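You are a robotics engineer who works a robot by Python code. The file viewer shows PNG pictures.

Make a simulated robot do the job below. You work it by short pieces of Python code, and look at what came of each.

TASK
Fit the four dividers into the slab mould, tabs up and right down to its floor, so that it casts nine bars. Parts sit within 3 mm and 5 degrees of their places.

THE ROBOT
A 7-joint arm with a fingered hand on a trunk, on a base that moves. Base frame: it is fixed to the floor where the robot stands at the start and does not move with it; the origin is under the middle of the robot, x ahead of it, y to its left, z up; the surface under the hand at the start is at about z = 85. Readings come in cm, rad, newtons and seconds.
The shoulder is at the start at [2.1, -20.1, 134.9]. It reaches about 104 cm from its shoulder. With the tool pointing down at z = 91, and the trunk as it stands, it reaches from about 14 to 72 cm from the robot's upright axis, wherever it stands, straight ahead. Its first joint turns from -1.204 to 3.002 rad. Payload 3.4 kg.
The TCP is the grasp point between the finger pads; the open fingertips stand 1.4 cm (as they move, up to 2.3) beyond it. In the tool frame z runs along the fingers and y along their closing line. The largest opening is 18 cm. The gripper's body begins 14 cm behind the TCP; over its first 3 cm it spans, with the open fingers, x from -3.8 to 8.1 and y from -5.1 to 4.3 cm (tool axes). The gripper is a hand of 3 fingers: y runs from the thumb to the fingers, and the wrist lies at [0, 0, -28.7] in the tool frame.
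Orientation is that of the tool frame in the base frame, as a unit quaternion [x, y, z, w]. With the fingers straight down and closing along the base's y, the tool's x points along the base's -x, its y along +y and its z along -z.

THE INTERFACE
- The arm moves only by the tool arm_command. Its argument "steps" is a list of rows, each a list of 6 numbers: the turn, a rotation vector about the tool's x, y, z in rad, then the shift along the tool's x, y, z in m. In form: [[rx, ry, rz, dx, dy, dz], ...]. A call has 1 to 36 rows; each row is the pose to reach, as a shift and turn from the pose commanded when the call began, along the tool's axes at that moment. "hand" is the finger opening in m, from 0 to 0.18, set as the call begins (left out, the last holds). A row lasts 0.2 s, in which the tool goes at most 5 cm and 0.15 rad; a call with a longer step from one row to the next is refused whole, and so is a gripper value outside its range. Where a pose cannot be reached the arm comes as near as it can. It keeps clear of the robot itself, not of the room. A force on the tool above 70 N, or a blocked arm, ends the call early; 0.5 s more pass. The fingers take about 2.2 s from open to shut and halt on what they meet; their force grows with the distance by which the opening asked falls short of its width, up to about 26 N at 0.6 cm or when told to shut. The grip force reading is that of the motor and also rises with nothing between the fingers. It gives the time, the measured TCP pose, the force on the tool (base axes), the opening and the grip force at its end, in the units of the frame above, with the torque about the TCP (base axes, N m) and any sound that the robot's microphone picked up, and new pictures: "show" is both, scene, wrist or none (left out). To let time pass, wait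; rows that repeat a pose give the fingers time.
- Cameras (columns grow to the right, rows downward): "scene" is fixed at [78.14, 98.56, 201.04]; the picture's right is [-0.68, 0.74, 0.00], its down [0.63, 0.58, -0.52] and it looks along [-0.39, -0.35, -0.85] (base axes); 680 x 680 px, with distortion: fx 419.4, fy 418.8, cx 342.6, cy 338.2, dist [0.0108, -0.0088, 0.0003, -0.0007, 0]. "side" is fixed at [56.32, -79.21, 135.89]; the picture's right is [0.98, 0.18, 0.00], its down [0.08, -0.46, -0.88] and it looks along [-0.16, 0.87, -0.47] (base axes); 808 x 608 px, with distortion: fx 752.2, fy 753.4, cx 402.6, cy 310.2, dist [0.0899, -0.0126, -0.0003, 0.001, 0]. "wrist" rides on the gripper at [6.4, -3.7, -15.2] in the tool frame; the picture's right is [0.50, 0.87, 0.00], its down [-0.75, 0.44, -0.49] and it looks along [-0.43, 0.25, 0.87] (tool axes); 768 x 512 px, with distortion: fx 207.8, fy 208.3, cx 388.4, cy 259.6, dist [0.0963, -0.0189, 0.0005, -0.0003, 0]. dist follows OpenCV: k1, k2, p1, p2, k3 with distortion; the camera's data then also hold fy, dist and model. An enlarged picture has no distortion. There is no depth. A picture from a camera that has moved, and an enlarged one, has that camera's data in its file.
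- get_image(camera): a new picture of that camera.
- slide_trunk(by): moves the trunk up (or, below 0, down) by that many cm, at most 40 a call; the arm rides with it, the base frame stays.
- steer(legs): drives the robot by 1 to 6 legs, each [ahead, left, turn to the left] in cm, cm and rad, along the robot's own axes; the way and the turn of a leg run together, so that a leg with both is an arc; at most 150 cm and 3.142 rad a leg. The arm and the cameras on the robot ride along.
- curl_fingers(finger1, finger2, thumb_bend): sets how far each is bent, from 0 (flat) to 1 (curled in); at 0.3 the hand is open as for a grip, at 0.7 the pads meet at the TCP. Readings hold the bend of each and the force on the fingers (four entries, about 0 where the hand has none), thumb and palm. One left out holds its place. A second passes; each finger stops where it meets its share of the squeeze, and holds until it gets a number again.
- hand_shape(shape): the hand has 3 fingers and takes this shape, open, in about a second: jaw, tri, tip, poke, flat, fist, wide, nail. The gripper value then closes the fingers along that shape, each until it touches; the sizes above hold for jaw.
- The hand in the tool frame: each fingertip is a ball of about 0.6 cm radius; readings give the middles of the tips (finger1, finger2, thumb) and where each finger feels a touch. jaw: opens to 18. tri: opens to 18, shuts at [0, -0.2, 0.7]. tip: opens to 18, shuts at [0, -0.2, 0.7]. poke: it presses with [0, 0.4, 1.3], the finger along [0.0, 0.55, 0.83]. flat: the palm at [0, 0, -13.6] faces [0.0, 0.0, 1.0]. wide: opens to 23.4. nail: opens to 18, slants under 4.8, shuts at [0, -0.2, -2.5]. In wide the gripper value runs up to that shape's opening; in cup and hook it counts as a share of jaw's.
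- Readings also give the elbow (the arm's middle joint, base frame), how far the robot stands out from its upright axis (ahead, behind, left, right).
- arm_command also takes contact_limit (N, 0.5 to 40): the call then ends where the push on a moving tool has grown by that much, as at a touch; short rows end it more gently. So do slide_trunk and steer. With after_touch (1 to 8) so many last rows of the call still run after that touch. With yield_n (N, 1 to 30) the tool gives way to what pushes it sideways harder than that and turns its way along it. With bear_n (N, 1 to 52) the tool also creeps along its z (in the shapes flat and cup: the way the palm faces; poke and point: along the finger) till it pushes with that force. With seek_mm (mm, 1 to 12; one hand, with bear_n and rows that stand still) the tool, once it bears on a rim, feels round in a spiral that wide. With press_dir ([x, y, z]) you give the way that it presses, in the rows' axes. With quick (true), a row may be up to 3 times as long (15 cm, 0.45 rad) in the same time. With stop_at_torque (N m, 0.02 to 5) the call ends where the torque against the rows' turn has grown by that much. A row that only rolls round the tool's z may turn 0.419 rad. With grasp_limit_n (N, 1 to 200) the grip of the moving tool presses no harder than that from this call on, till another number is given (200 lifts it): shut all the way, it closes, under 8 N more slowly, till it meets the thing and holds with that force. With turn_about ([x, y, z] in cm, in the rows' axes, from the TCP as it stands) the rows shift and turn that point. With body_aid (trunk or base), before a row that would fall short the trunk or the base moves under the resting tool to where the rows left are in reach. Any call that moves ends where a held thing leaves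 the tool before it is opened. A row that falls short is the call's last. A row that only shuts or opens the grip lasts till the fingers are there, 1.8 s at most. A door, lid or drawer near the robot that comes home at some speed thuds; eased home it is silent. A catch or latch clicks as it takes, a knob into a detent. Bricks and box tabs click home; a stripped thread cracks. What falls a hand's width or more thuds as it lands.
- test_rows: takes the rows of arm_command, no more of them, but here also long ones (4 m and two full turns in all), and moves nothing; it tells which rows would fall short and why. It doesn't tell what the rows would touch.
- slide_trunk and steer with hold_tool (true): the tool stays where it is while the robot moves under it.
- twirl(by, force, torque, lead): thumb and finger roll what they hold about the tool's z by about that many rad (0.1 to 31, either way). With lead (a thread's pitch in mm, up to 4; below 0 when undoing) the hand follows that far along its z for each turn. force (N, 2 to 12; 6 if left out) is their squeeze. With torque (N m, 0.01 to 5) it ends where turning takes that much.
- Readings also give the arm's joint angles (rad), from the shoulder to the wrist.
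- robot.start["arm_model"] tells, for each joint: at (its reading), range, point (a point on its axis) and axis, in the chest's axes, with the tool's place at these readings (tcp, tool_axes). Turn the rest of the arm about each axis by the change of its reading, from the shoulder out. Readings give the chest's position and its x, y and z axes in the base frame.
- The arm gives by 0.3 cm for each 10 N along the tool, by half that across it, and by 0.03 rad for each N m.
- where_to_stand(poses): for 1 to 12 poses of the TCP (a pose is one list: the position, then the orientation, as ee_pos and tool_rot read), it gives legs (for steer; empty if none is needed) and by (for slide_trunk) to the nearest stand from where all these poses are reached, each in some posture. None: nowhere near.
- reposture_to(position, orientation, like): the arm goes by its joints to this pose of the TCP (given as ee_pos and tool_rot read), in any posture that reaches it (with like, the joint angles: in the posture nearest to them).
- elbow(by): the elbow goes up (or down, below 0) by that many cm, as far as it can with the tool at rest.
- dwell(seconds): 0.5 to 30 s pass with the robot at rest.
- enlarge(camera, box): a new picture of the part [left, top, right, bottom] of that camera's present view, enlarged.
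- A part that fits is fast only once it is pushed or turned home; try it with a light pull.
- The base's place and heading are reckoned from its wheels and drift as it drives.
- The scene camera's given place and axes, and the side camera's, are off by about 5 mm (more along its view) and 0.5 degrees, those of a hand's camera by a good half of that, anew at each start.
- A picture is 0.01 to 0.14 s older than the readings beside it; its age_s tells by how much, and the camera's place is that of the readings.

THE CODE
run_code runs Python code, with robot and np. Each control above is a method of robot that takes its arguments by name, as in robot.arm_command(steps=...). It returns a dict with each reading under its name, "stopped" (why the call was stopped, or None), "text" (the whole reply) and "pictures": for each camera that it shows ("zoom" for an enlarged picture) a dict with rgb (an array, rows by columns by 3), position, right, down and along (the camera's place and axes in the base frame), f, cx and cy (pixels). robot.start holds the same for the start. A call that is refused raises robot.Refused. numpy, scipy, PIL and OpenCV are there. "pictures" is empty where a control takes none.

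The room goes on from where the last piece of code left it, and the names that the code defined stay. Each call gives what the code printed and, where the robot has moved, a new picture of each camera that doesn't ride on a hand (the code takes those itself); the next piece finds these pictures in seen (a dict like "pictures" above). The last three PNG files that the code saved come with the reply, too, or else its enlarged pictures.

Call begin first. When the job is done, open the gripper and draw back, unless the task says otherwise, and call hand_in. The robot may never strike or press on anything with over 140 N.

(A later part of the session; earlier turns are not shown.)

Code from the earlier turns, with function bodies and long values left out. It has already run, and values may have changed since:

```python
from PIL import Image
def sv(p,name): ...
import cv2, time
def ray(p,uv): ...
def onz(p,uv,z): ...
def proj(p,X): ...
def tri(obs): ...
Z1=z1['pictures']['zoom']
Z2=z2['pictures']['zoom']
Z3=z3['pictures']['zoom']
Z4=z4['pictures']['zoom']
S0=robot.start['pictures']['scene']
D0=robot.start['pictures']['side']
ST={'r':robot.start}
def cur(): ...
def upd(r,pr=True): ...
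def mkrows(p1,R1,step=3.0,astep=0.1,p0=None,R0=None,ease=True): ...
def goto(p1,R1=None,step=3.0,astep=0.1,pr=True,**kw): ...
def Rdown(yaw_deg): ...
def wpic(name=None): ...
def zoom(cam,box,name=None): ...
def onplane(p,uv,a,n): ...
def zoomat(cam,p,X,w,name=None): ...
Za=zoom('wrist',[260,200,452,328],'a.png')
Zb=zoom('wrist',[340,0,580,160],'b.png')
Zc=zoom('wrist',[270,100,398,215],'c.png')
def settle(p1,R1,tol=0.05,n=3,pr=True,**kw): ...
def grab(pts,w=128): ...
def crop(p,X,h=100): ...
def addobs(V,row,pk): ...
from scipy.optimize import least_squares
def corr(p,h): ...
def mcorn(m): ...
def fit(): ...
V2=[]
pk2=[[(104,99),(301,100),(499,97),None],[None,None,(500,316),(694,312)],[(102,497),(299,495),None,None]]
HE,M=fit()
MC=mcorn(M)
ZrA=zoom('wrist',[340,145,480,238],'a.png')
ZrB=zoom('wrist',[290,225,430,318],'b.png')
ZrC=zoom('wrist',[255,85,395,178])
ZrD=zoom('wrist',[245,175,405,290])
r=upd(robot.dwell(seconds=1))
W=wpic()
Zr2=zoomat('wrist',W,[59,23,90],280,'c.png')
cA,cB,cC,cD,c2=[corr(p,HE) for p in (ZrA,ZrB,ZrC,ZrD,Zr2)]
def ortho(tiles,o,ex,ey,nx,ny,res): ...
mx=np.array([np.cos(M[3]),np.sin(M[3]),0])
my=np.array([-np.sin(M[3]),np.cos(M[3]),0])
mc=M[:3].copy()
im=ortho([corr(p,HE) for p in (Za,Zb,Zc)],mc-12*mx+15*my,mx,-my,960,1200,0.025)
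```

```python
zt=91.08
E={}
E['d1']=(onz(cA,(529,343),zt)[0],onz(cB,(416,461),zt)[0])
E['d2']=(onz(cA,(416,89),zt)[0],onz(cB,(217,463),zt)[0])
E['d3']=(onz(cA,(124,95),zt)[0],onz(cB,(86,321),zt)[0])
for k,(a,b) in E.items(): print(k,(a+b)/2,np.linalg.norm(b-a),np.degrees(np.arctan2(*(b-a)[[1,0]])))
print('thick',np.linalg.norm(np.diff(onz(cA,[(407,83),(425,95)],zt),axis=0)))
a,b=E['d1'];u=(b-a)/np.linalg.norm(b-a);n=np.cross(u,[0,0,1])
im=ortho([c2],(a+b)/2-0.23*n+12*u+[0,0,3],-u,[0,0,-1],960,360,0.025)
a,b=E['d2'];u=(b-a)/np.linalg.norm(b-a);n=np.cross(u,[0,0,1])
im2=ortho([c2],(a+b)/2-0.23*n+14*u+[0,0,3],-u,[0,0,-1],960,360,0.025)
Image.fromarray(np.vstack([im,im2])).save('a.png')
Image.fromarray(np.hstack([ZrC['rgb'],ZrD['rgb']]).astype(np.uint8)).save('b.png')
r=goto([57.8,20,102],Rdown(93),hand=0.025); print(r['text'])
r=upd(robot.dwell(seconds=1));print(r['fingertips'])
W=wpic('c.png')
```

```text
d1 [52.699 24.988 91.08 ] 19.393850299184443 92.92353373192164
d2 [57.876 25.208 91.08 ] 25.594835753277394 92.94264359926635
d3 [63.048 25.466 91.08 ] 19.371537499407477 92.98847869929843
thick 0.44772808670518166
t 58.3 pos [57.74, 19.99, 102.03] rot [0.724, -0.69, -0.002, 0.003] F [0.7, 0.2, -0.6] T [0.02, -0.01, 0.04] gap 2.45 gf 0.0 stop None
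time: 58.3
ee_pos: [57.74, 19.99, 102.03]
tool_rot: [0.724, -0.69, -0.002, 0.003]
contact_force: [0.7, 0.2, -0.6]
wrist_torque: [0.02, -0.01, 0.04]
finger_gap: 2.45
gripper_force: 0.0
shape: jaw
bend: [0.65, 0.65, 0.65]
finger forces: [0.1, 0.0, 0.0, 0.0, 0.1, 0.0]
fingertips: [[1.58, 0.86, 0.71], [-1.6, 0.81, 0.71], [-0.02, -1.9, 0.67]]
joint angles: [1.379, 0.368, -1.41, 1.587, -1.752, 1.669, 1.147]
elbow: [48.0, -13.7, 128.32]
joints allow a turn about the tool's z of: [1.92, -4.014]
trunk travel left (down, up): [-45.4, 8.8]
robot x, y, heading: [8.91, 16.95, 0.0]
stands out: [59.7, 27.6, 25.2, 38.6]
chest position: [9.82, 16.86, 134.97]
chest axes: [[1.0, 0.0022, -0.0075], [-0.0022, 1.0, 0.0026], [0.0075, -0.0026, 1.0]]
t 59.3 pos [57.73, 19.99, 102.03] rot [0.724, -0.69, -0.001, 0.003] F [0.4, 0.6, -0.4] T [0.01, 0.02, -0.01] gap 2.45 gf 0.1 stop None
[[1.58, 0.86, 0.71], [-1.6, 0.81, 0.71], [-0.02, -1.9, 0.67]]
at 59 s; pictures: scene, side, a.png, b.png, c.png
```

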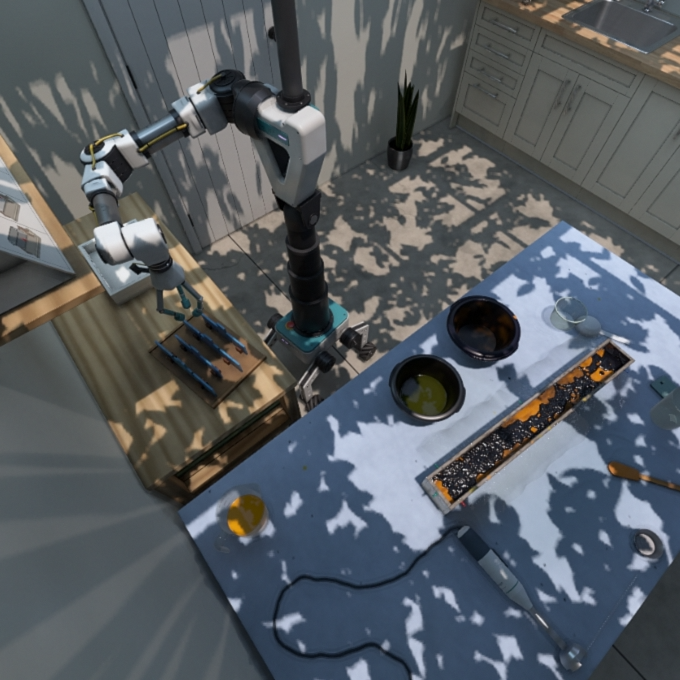

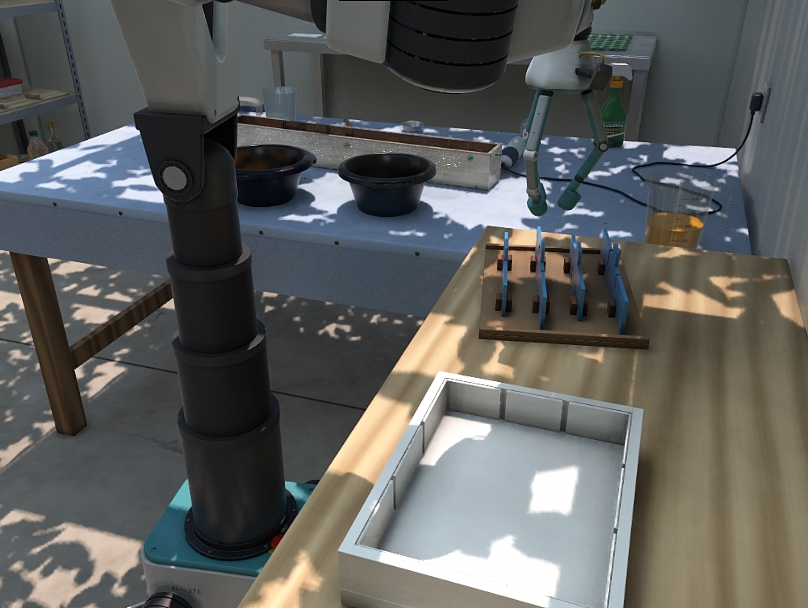

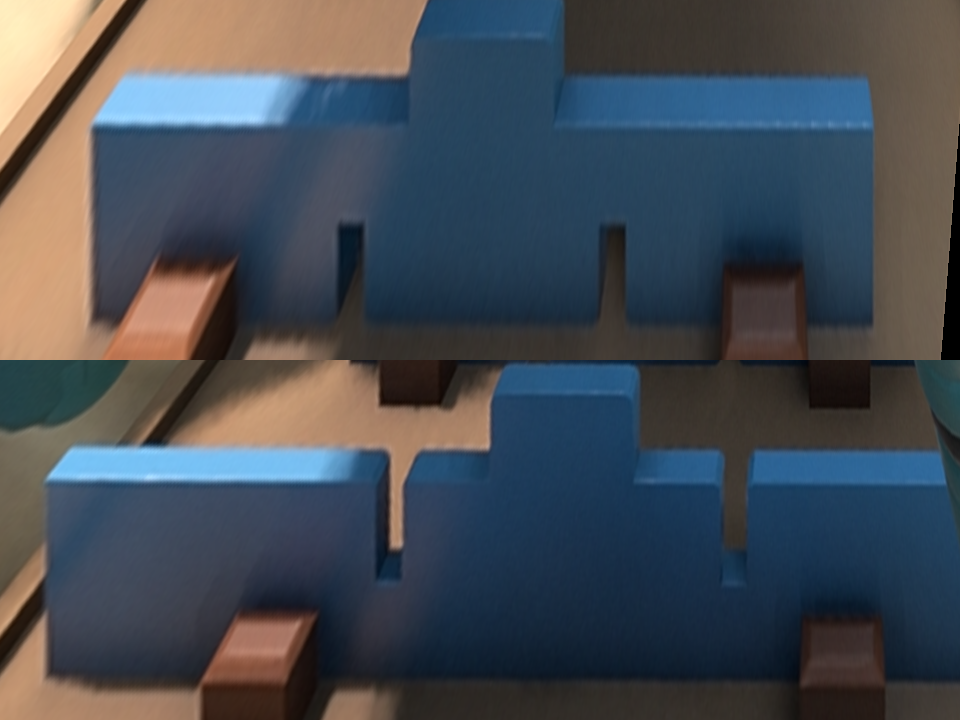

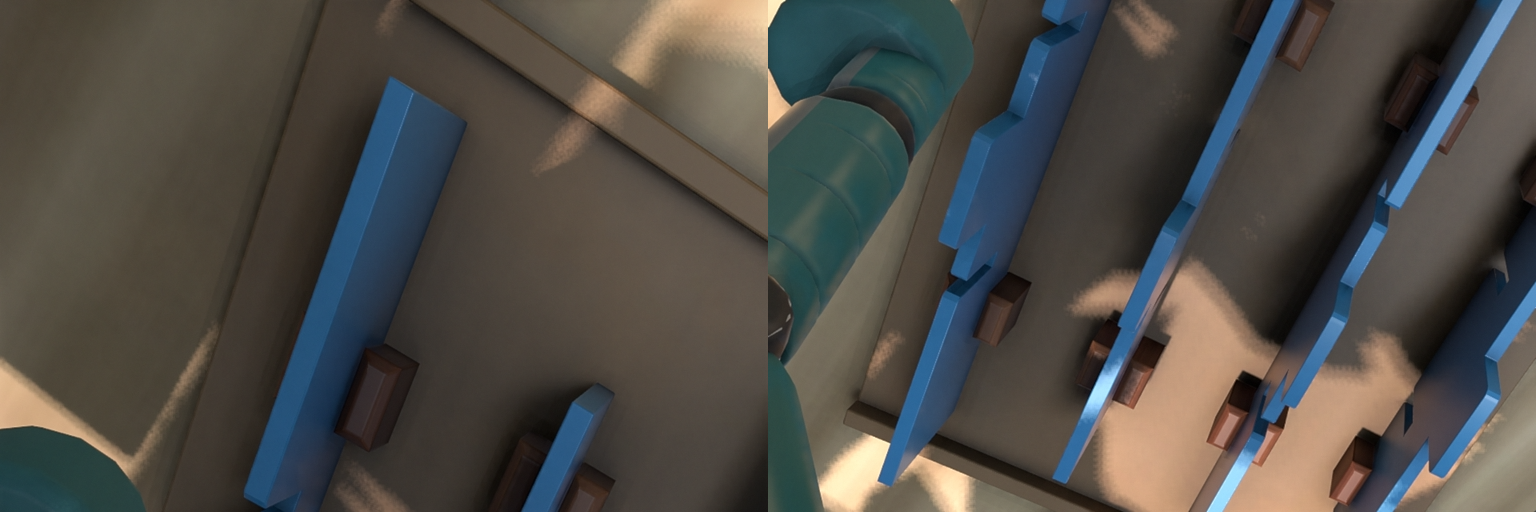

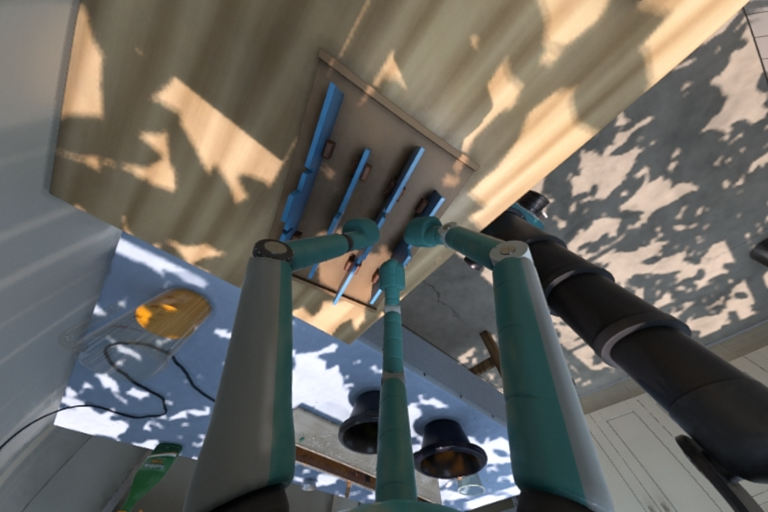

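```python
E['d4']=(onz(cC,(402,83),zt)[0],onz(cD,(117,484),zt)[0])
a,b=E['d4'];print((a+b)/2,np.linalg.norm(b-a),np.degrees(np.arctan2(*(b-a)[[1,0]])))
def calfix(obs):
    def res(h): return np.r_[np.concatenate([(proj(corr(p,h),X)[0]-np.array(uv))/2 for p,X,uv in obs]),h[:3]/0.012,h[3:]/1.0]
    s=least_squares(res,np.zeros(6)); print(s.x,np.round(s.fun[:-6]*2,1)); return s.x
HS=calfix([(Z3,MC[0],(268,31)),(Z3,MC[1],(767,122)),(Z3,MC[3],(21,468))]+[(Z1,E[k][i],uv) for k,i,uv in [('d1',0,(177,301)),('d1',1,(180,99)),('d2',0,(329,350)),('d2',1,(306,77)),('d3',0,(477,320)),('d3',1,(438,112)),('d4',0,(643,369)),('d4',1,(562,90))]])
HC=calfix([(Z4,MC[0],(596,364)),(Z4,MC[1],(239,553)),(Z4,MC[3],(387,95)),(Z4,MC[2],(45,258))]+[(Z2,E[k][i],uv) for k,i,uv in [('d1',0,(299,137)),('d1',1,(512,300)),('d2',0,(204,163)),('d2',1,(481,387)),('d3',0,(171,243)),('d3',1,(385,414)),('d4',0,(73,271)),('d4',1,(355,506))]])
print('mould outer bottom',onplane(corr(Z4,HC),[(286,612),(630,427),(287,587)],MC[1],my))
print('floor',onplane(corr(Z3,HS),[(283,139),(718,211)],mc+12.65*my,my))
def grasp_pose(k,off=-0.275,z=92.8):
    a,b=E[k];c=(a+b)/2;yaw=np.degrees(np.arctan2(*(b-a)[[1,0]]));R=Rdown(yaw)
    p=c-R.apply([0,off,0]);p[2]=z
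    return p,R
p,R=grasp_pose('d2',-0.45,96.0)
goto(p,R,hand=0.032,step=2);settle(p,R)
print(ST['r']['fingertips'])
Zs=zoomat('side',corr(D0,HS),p+[0,0,-2],135,'a.png')
W=wpic();Zw=zoomat('wrist',W,p+[0,0,-2],200,'b.png')
Zq=zoomat('scene',corr(S0,HC),p+[0,0,-2],114,'c.png')
```

```text
[68.217 25.708 91.08 ] 25.62955427950419 92.95604476781776
[ 0.005 -0.001 -0.001 -0.294 -0.098 -0.107] [ 2.   0.5  2.1  1.9 -1.6 -0.2  0.5  0.5  1.8 -0.   0.5 -0.5  1.1  1.
 -0.3 -1.3 -0.1 -0.2 -2.8 -1.  -2.1 -0. ]
[-0.012  0.007  0.007 -1.057  0.457 -0.384] [ 6.1  1.2 -0.4  5.6  0.9 -2.3 -3.3  0.3 -0.3 -1.4 -3.4 -0.6  0.5 -1.2
  1.2 -1.9  1.3 -1.8 -2.   1.5  1.1 -2.  -2.   1.6]
mould outer bottom [[ 68.607 -11.643  85.731]
 [ 47.487  -8.307  85.605]
 [ 67.766 -11.51   87.387]]
floor [[ 48.203  -9.883  86.277]
 [ 67.163 -12.877  87.1  ]]
t 60.6 pos [57.51, 25.24, 96.12] rot [0.724, -0.69, -0.001, 0.0] F [0.0, 0.8, -0.2] T [0.03, -0.01, 0.01] gap 3.22 gf 0.0 stop None
t 64.0 pos [57.44, 25.2, 96.02] rot [0.727, -0.687, -0.003, 0.0] F [0.8, 0.4, -0.3] T [0.02, -0.01, 0.0] gap 3.22 gf 0.0 stop None
[[1.99, 1.11, 0.7], [-2.03, 1.08, 0.71], [-0.06, -2.26, 0.68]]
at 64 s; pictures: scene, side, a.png, b.png, c.png
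```

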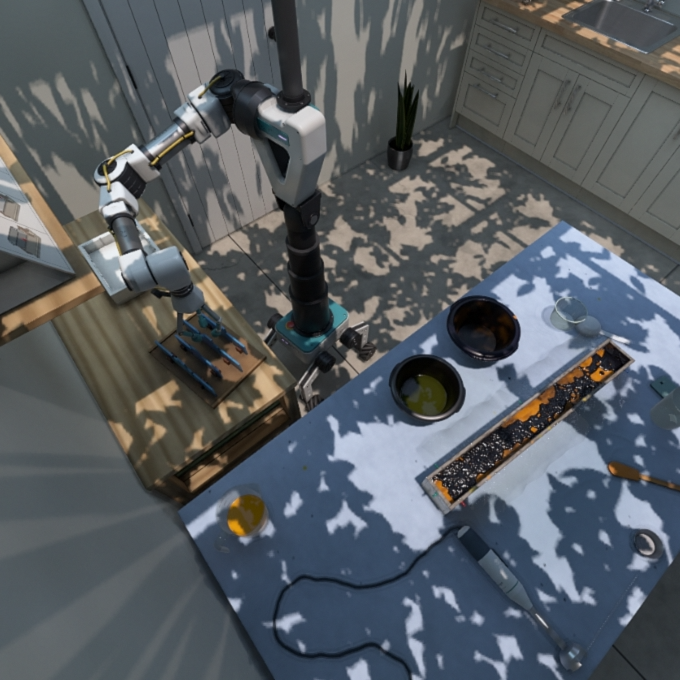

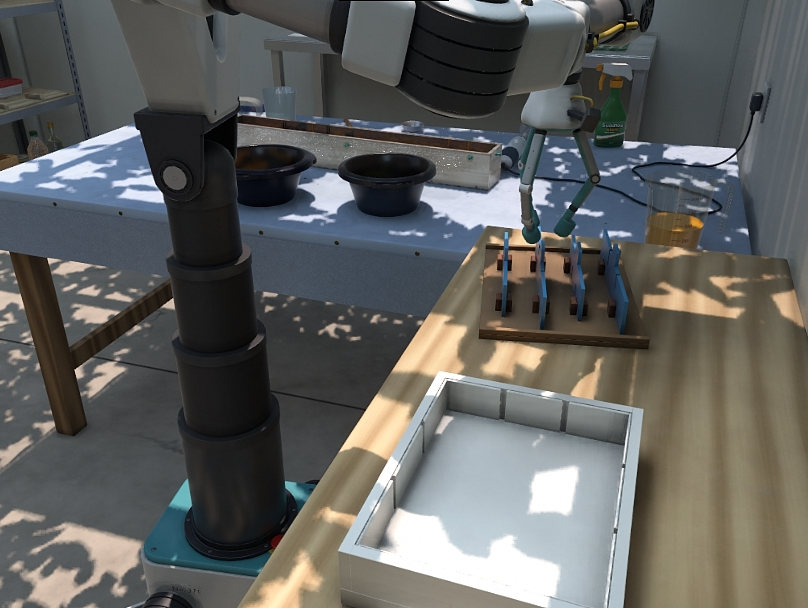

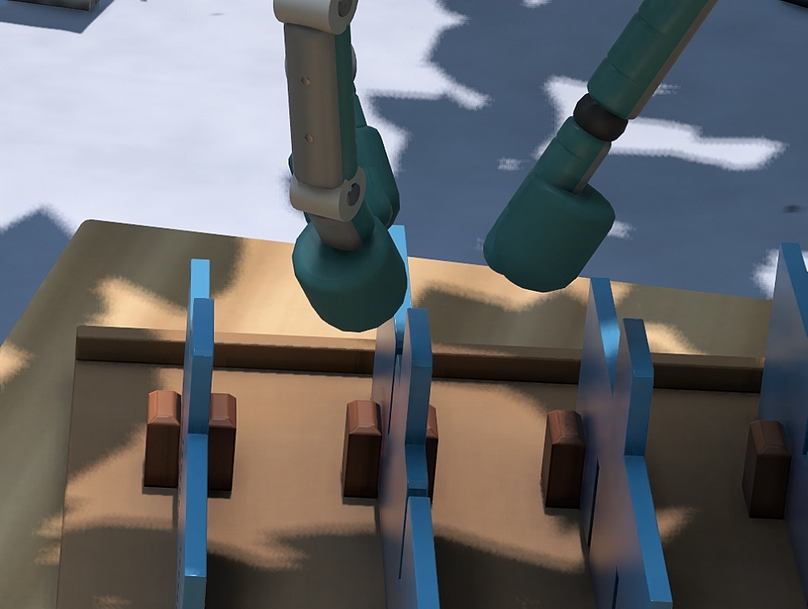

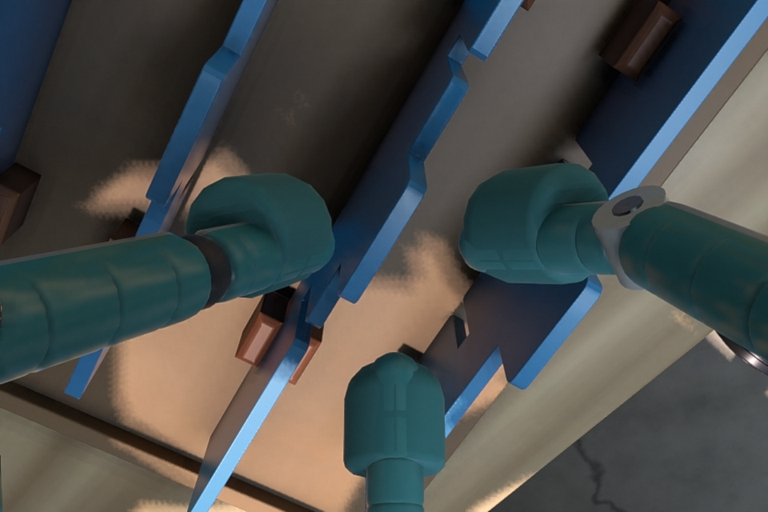

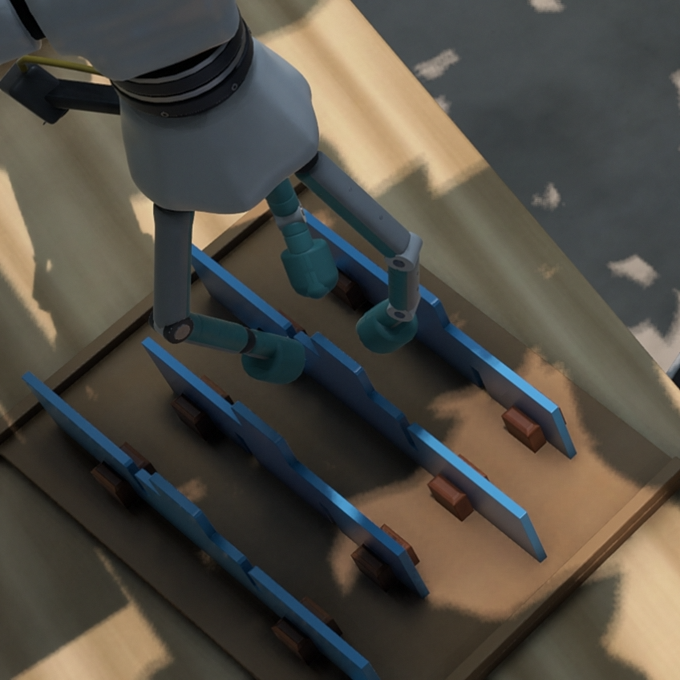

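```python
cs=corr(Zs,HS);p0,R0=cur()
def tool(X): 
    p0,R0=cur(); return R0.inv().apply(np.array(X)-p0)
Y=np.array([0,1.,0])
print('near finger',tool(onplane(cs,[(407,275),(293,262),(350,332)],np.array([0,22.8,0]),Y)))
print('far finger',tool(onplane(cs,[(399,195)],np.array([0,27.6,0]),Y)))
print('thumb',tool(onplane(cs,[(485,252),(614,218),(545,291)],np.array([0,25.3,0]),Y)))
print('tab',tool(onplane(cs,[(411,366),(431,366)],np.array([0,23.6,0]),Y)))
cw=corr(Zw,HE)
print('tab wrist',tool(onz(cw,[(418,185),(350,301)],93.28)))
```

```text
near finger [[2.395 0.179 0.291]
 [2.243 2.858 0.167]
 [2.333 1.383 1.843]]
far finger [[-2.415  0.213  0.126]]
thumb [[ 0.003 -1.788  0.556]
 [ 0.165 -4.714 -0.536]
 [ 0.093 -3.298  1.448]]
tab [[ 1.625 -0.178  2.936]
 [ 1.651 -0.649  2.898]]
tab wrist [[ 1.856 -0.577  2.73 ]
 [-1.59  -0.5    2.745]]
at 64 s; pictures: none, as the robot has not moved
```

```python
p,R=grasp_pose('d2',-0.5,92.8)
r=goto(p,R,step=0.6,contact_limit=3); print(r['finger forces'])
r=upd(robot.dwell(seconds=0.5))
def hold(n,**kw):
    return upd(robot.arm_command(steps=[[0.0]*6]*n,**kw))
if not r['stopped'] and r['ee_pos'][2]<93.0:
    r=hold(4,hand=0.018);print(r['fingertips'],r['finger forces'])
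Zs=zoomat('side',corr(D0,HS),p+[0,0,-1],135,'a.png')
W=wpic();Zw=zoomat('wrist',W,p+[0,0,-1],200,'b.png')
```

```text
t 65.7 pos [57.44, 25.09, 92.82] rot [0.724, -0.689, 0.0, 0.0] F [0.0, -0.7, -0.2] T [0.0, 0.04, 0.02] gap 3.22 gf 0.1 stop None
[0.1, 0.0, 0.1, 0.1, 0.0, 0.0]
t 66.2 pos [57.42, 25.1, 92.8] rot [0.724, -0.689, 0.0, 0.0] F [-0.3, 0.1, 0.5] T [0.0, -0.03, 0.0] gap 3.22 gf 0.0 stop None
t 67.8 pos [57.41, 25.06, 92.7] rot [0.724, -0.689, 0.0, 0.0] F [0.3, -0.7, -0.1] T [0.01, -0.01, 0.02] gap 1.91 gf 0.1 stop None
[[1.29, 0.71, 0.68], [-1.4, 0.81, 0.76], [-0.01, -1.44, 0.67]] [0.0, 0.0, 0.0, 0.0, 0.1, 0.0]
at 68 s; pictures: scene, side, a.png, b.png
```

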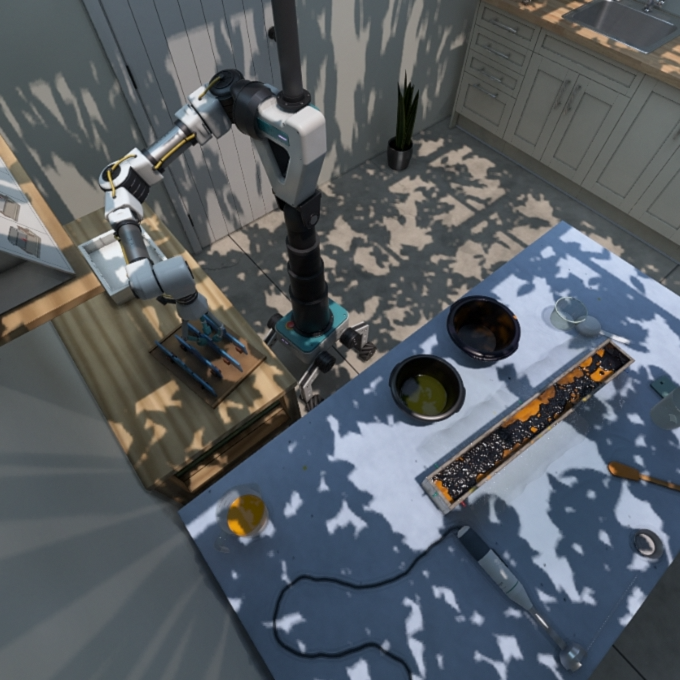

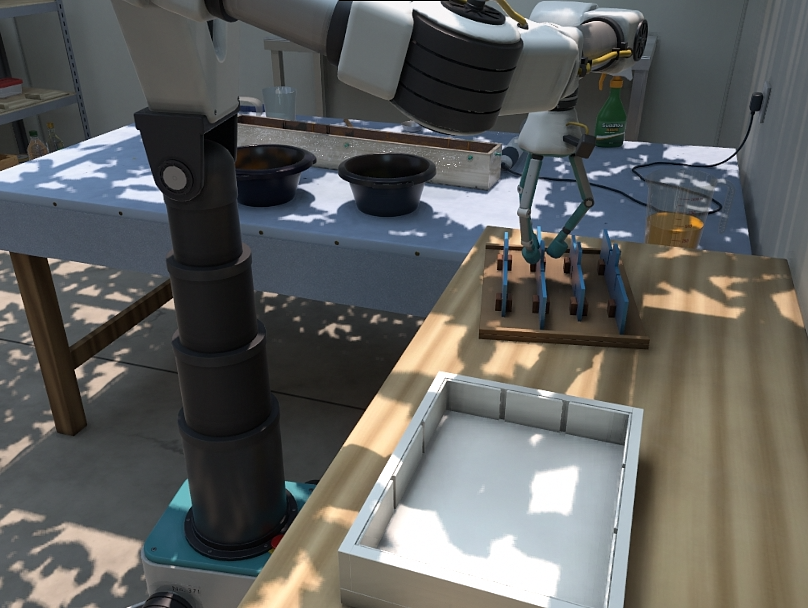

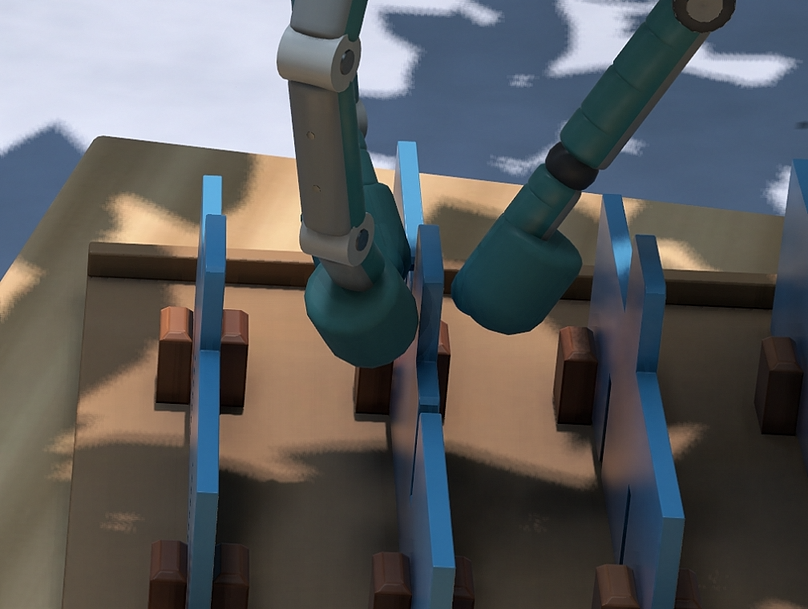

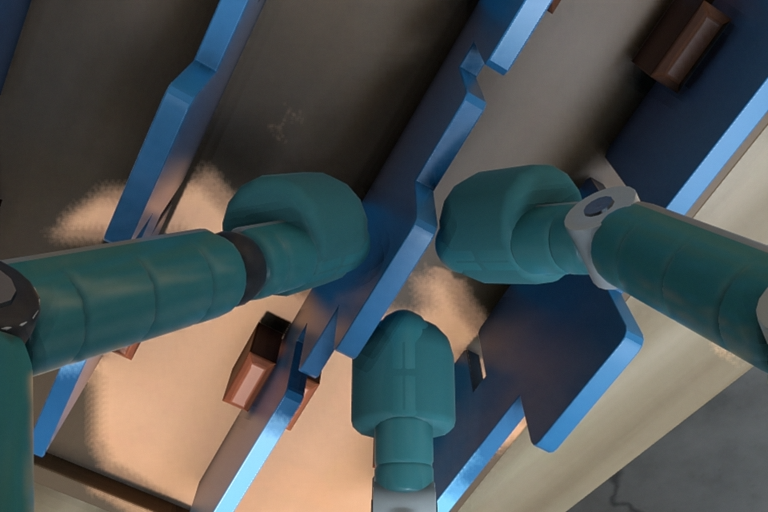

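```python
p,R=grasp_pose('d2',-0.48,92.75)
goto(p,R,step=0.3)
r=hold(8,hand=0.0);print(r['text'])
Zs=zoomat('side',corr(D0,HS),p+[0,0,-1],135,'a.png')
W=wpic();Zw=zoomat('wrist',W,p+[0,0,-1],200,'b.png')
```

```text
t 68.1 pos [57.41, 25.06, 92.7] rot [0.724, -0.689, 0.0, 0.0] F [-0.6, 0.2, -0.1] T [-0.06, -0.01, -0.01] gap 1.88 gf 0.1 stop None
t 70.3 pos [57.34, 25.21, 92.71] rot [0.724, -0.69, 0.0, 0.0] F [-0.4, 0.8, 0.3] T [0.0, -0.02, 0.0] gap 0.47 gf 25.9 stop None
time: 70.3
ee_pos: [57.34, 25.21, 92.71]
tool_rot: [0.724, -0.69, 0.0, 0.0]
contact_force: [-0.4, 0.8, 0.3]
mean force: [0.09, -0.16, 0.14]
wrist_torque: [0.0, -0.02, 0.0]
finger_gap: 0.47
gripper_force: 25.9
shape: jaw
bend: [0.7, 0.71, 0.68]
finger forces: [0.0, 0.0, 0.1, 0.0, 26.9, 0.0]
fingertips: [[0.43, 0.32, 0.63], [-0.25, 0.38, 0.66], [-0.05, -0.66, 0.62]]
touch: [-, -, [-0.01, -0.47, 0.58]]
joint angles: [1.267, 0.246, -1.489, 1.461, -1.873, 1.543, 1.162]
elbow: [47.66, -8.93, 123.39]
joints allow a turn about the tool's z of: [1.92, -4.189]
trunk travel left (down, up): [-45.4, 8.8]
robot x, y, heading: [8.91, 16.95, 0.0]
stands out: [59.0, 27.6, 25.2, 33.6]
chest position: [9.82, 16.91, 134.93]
chest axes: [[1.0, 0.0022, -0.0074], [-0.0022, 1.0, 0.0022], [0.0074, -0.0022, 1.0]]
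at 70 s; pictures: scene, side, a.png, b.png
```

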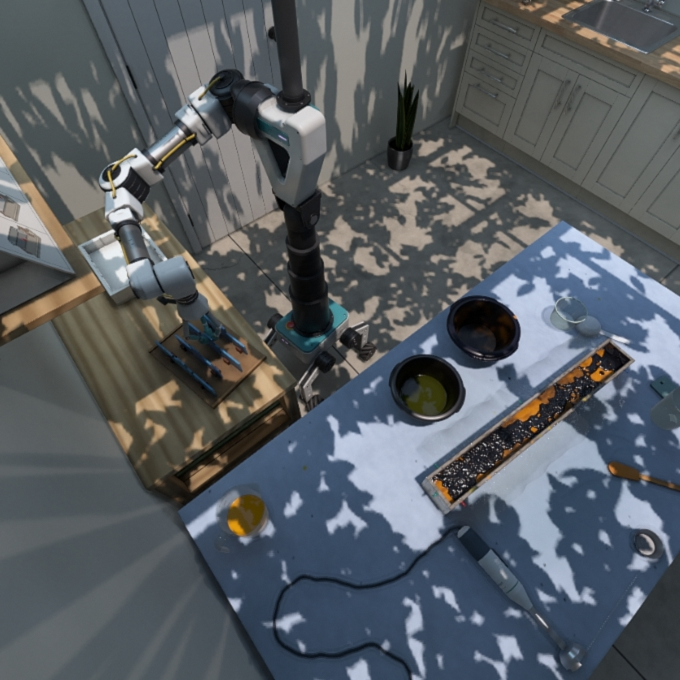

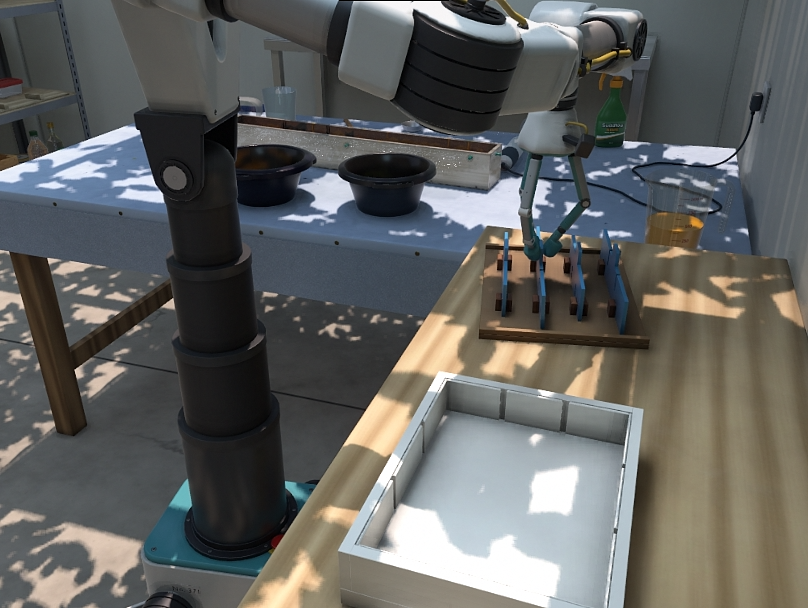

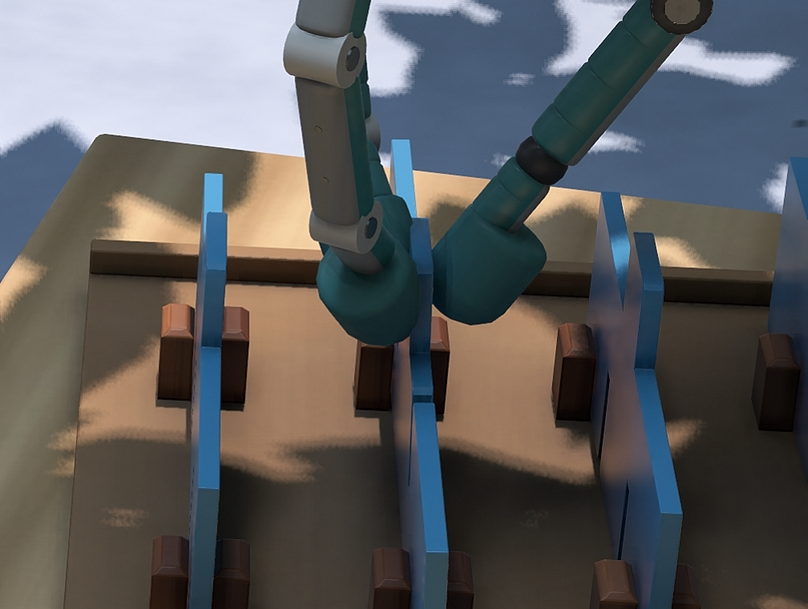

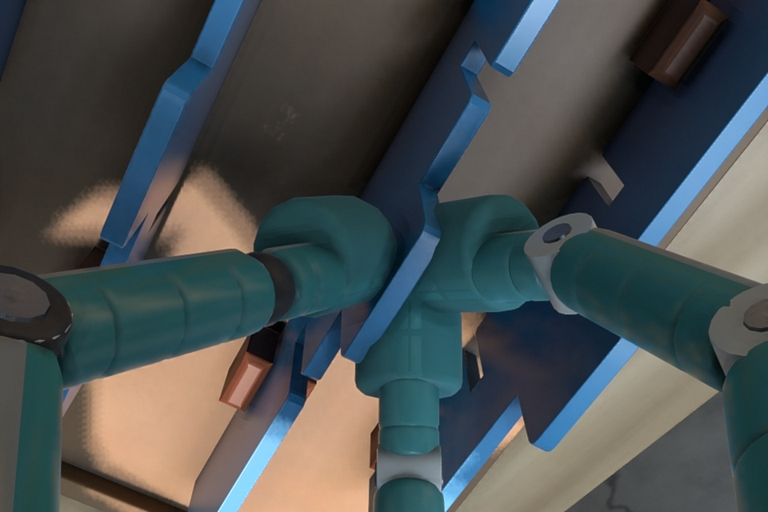

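```python
p,R=cur()
r=goto(p+[0,0,1.2],R,step=0.3,contact_limit=5)
r=upd(robot.dwell(seconds=1)); print(r['mean force'],r['fingertips'],r['finger forces'])
if not r['stopped']:
    r=goto(p+[0,0,9],R,step=0.8)
    r=upd(robot.dwell(seconds=1.5)); print(r['mean force'],r['fingertips'],r['finger forces'])
p,R=cur()
Zs=zoomat('side',corr(D0,HS),p+[0,0,-4],180,'a.png')
W=wpic('b.png')
Zq=zoomat('scene',corr(S0,HC),p+[0,0,-3],114,'c.png')
```

```text
t 71.7 pos [57.35, 25.2, 93.92] rot [0.724, -0.69, 0.001, -0.001] F [1.1, 0.5, -0.7] T [-0.01, -0.01, -0.03] gap 0.47 gf 26.1 stop None
t 72.7 pos [57.34, 25.19, 93.93] rot [0.724, -0.69, 0.0, 0.0] F [-0.6, -0.1, -0.6] T [-0.03, -0.01, -0.03] gap 0.47 gf 26.2 stop None
[0.2, -0.02, -0.48] [[0.43, 0.32, 0.63], [-0.25, 0.38, 0.66], [-0.05, -0.66, 0.62]] [0.0, 0.0, 0.1, 0.0, 26.9, 0.0]
t 75.3 pos [57.48, 25.18, 101.66] rot [0.724, -0.69, 0.0, 0.0] F [0.6, -0.1, -1.5] T [-0.01, 0.03, 0.0] gap 0.47 gf 26.6 stop None
t 76.8 pos [57.48, 25.18, 101.65] rot [0.724, -0.689, 0.0, 0.0] F [0.2, 0.5, 0.0] T [-0.02, 0.0, 0.0] gap 0.47 gf 25.9 stop None
[0.17, 0.19, -0.54] [[0.43, 0.32, 0.63], [-0.25, 0.38, 0.66], [-0.05, -0.66, 0.62]] [0.0, 0.0, 0.0, 0.0, 26.7, 0.0]
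at 77 s; pictures: scene, side, a.png, b.png, c.png
```

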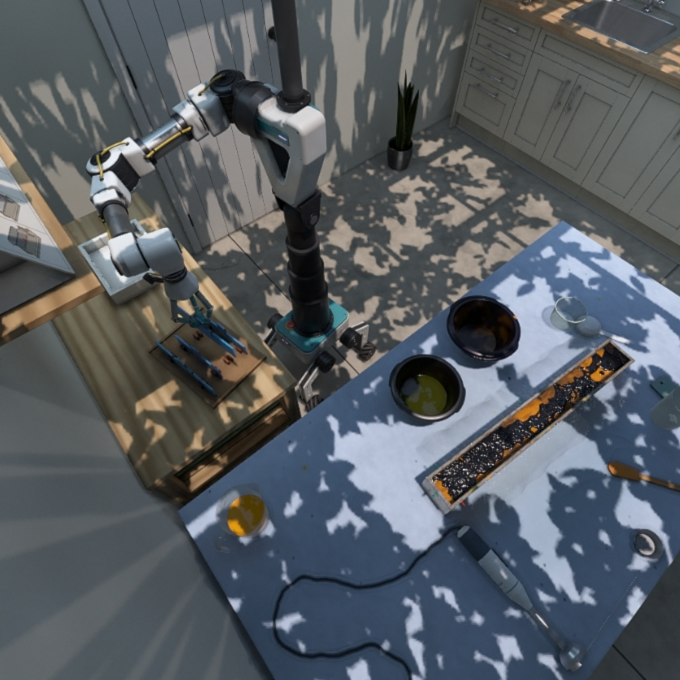

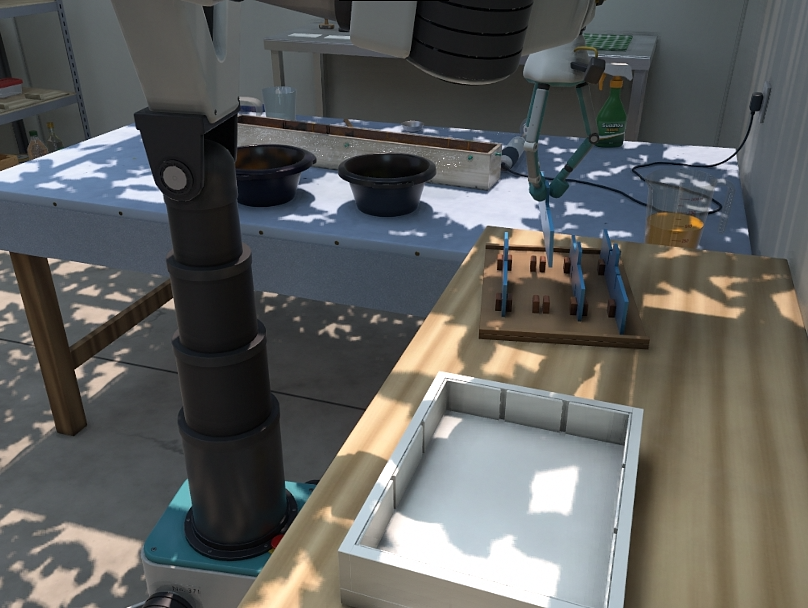

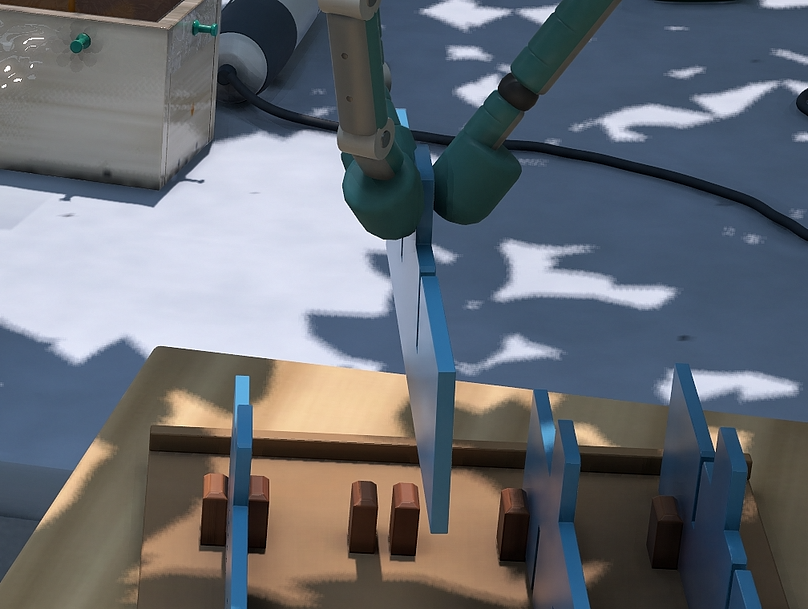

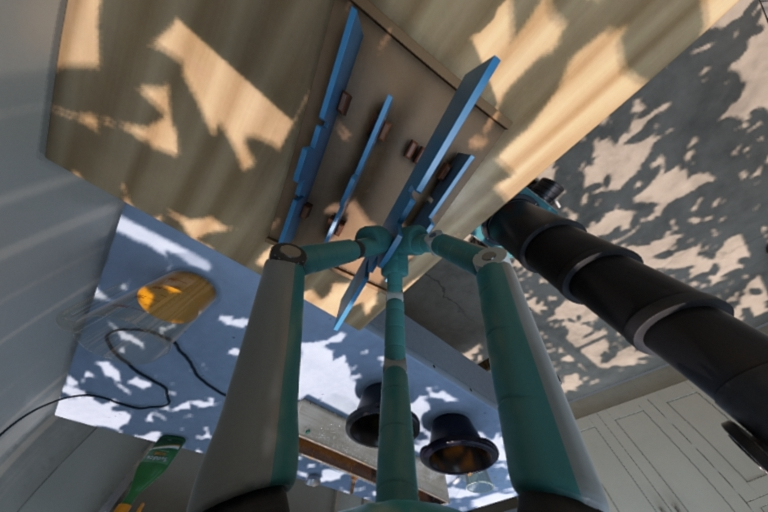

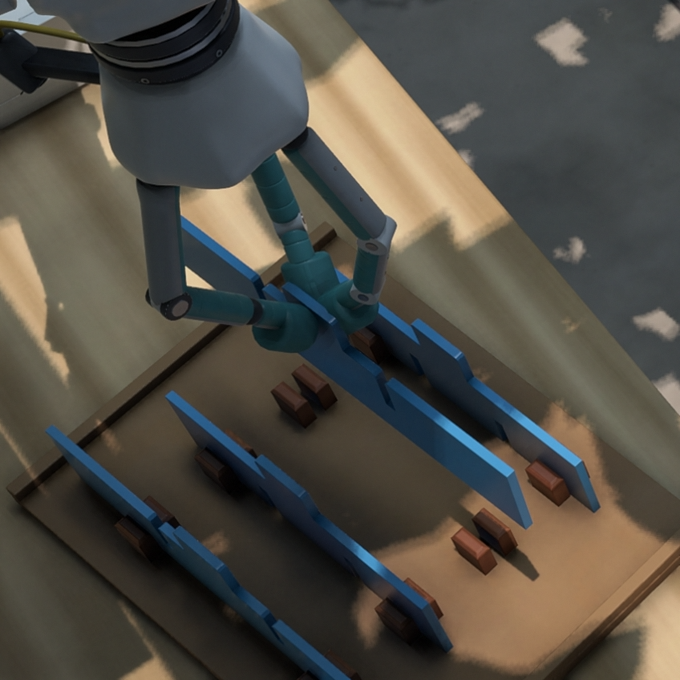

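```python
myaw=np.degrees(M[3])
R=Rdown(myaw+90); p=mc+3.25*mx-R.apply([0,-0.15,0]); p[2]=100.0
goto([p[0],p[1],102],R,step=2,astep=0.05,pr=False); goto(p,R,step=1,pr=False); settle(p,R)
print(ST['r']['fingertips'])
p0,R0=cur()
def T2B(X):
    p0,R0=cur(); return R0.apply(X)+p0
W=wpic()
Wn=zoomat('wrist',corr(W,HE),T2B([12.8,-0.15,4]),128);Wf=zoomat('wrist',corr(W,HE),T2B([-12.8,-0.15,4]),128)
Image.fromarray(np.vstack([Wn['rgb'],Wf['rgb']]).astype(np.uint8)).save('a.png')
Sn=zoomat('side',corr(D0,HS),T2B([12.8,-0.15,5.5]),180,'b.png');Sf=zoomat('side',corr(D0,HS),T2B([-12.8,-0.15,5.5]),180,'c.png')
```

```text
t 86.7 pos [58.86, -24.35, 99.92] rot [-0.649, 0.761, 0.0, -0.002] F [0.9, -0.2, -0.5] T [0.01, 0.01, 0.02] gap 0.46 gf 25.9 stop None
[[0.43, 0.32, 0.63], [-0.25, 0.38, 0.66], [-0.05, -0.66, 0.62]]
at 87 s; pictures: scene, side, a.png, b.png, c.png
```

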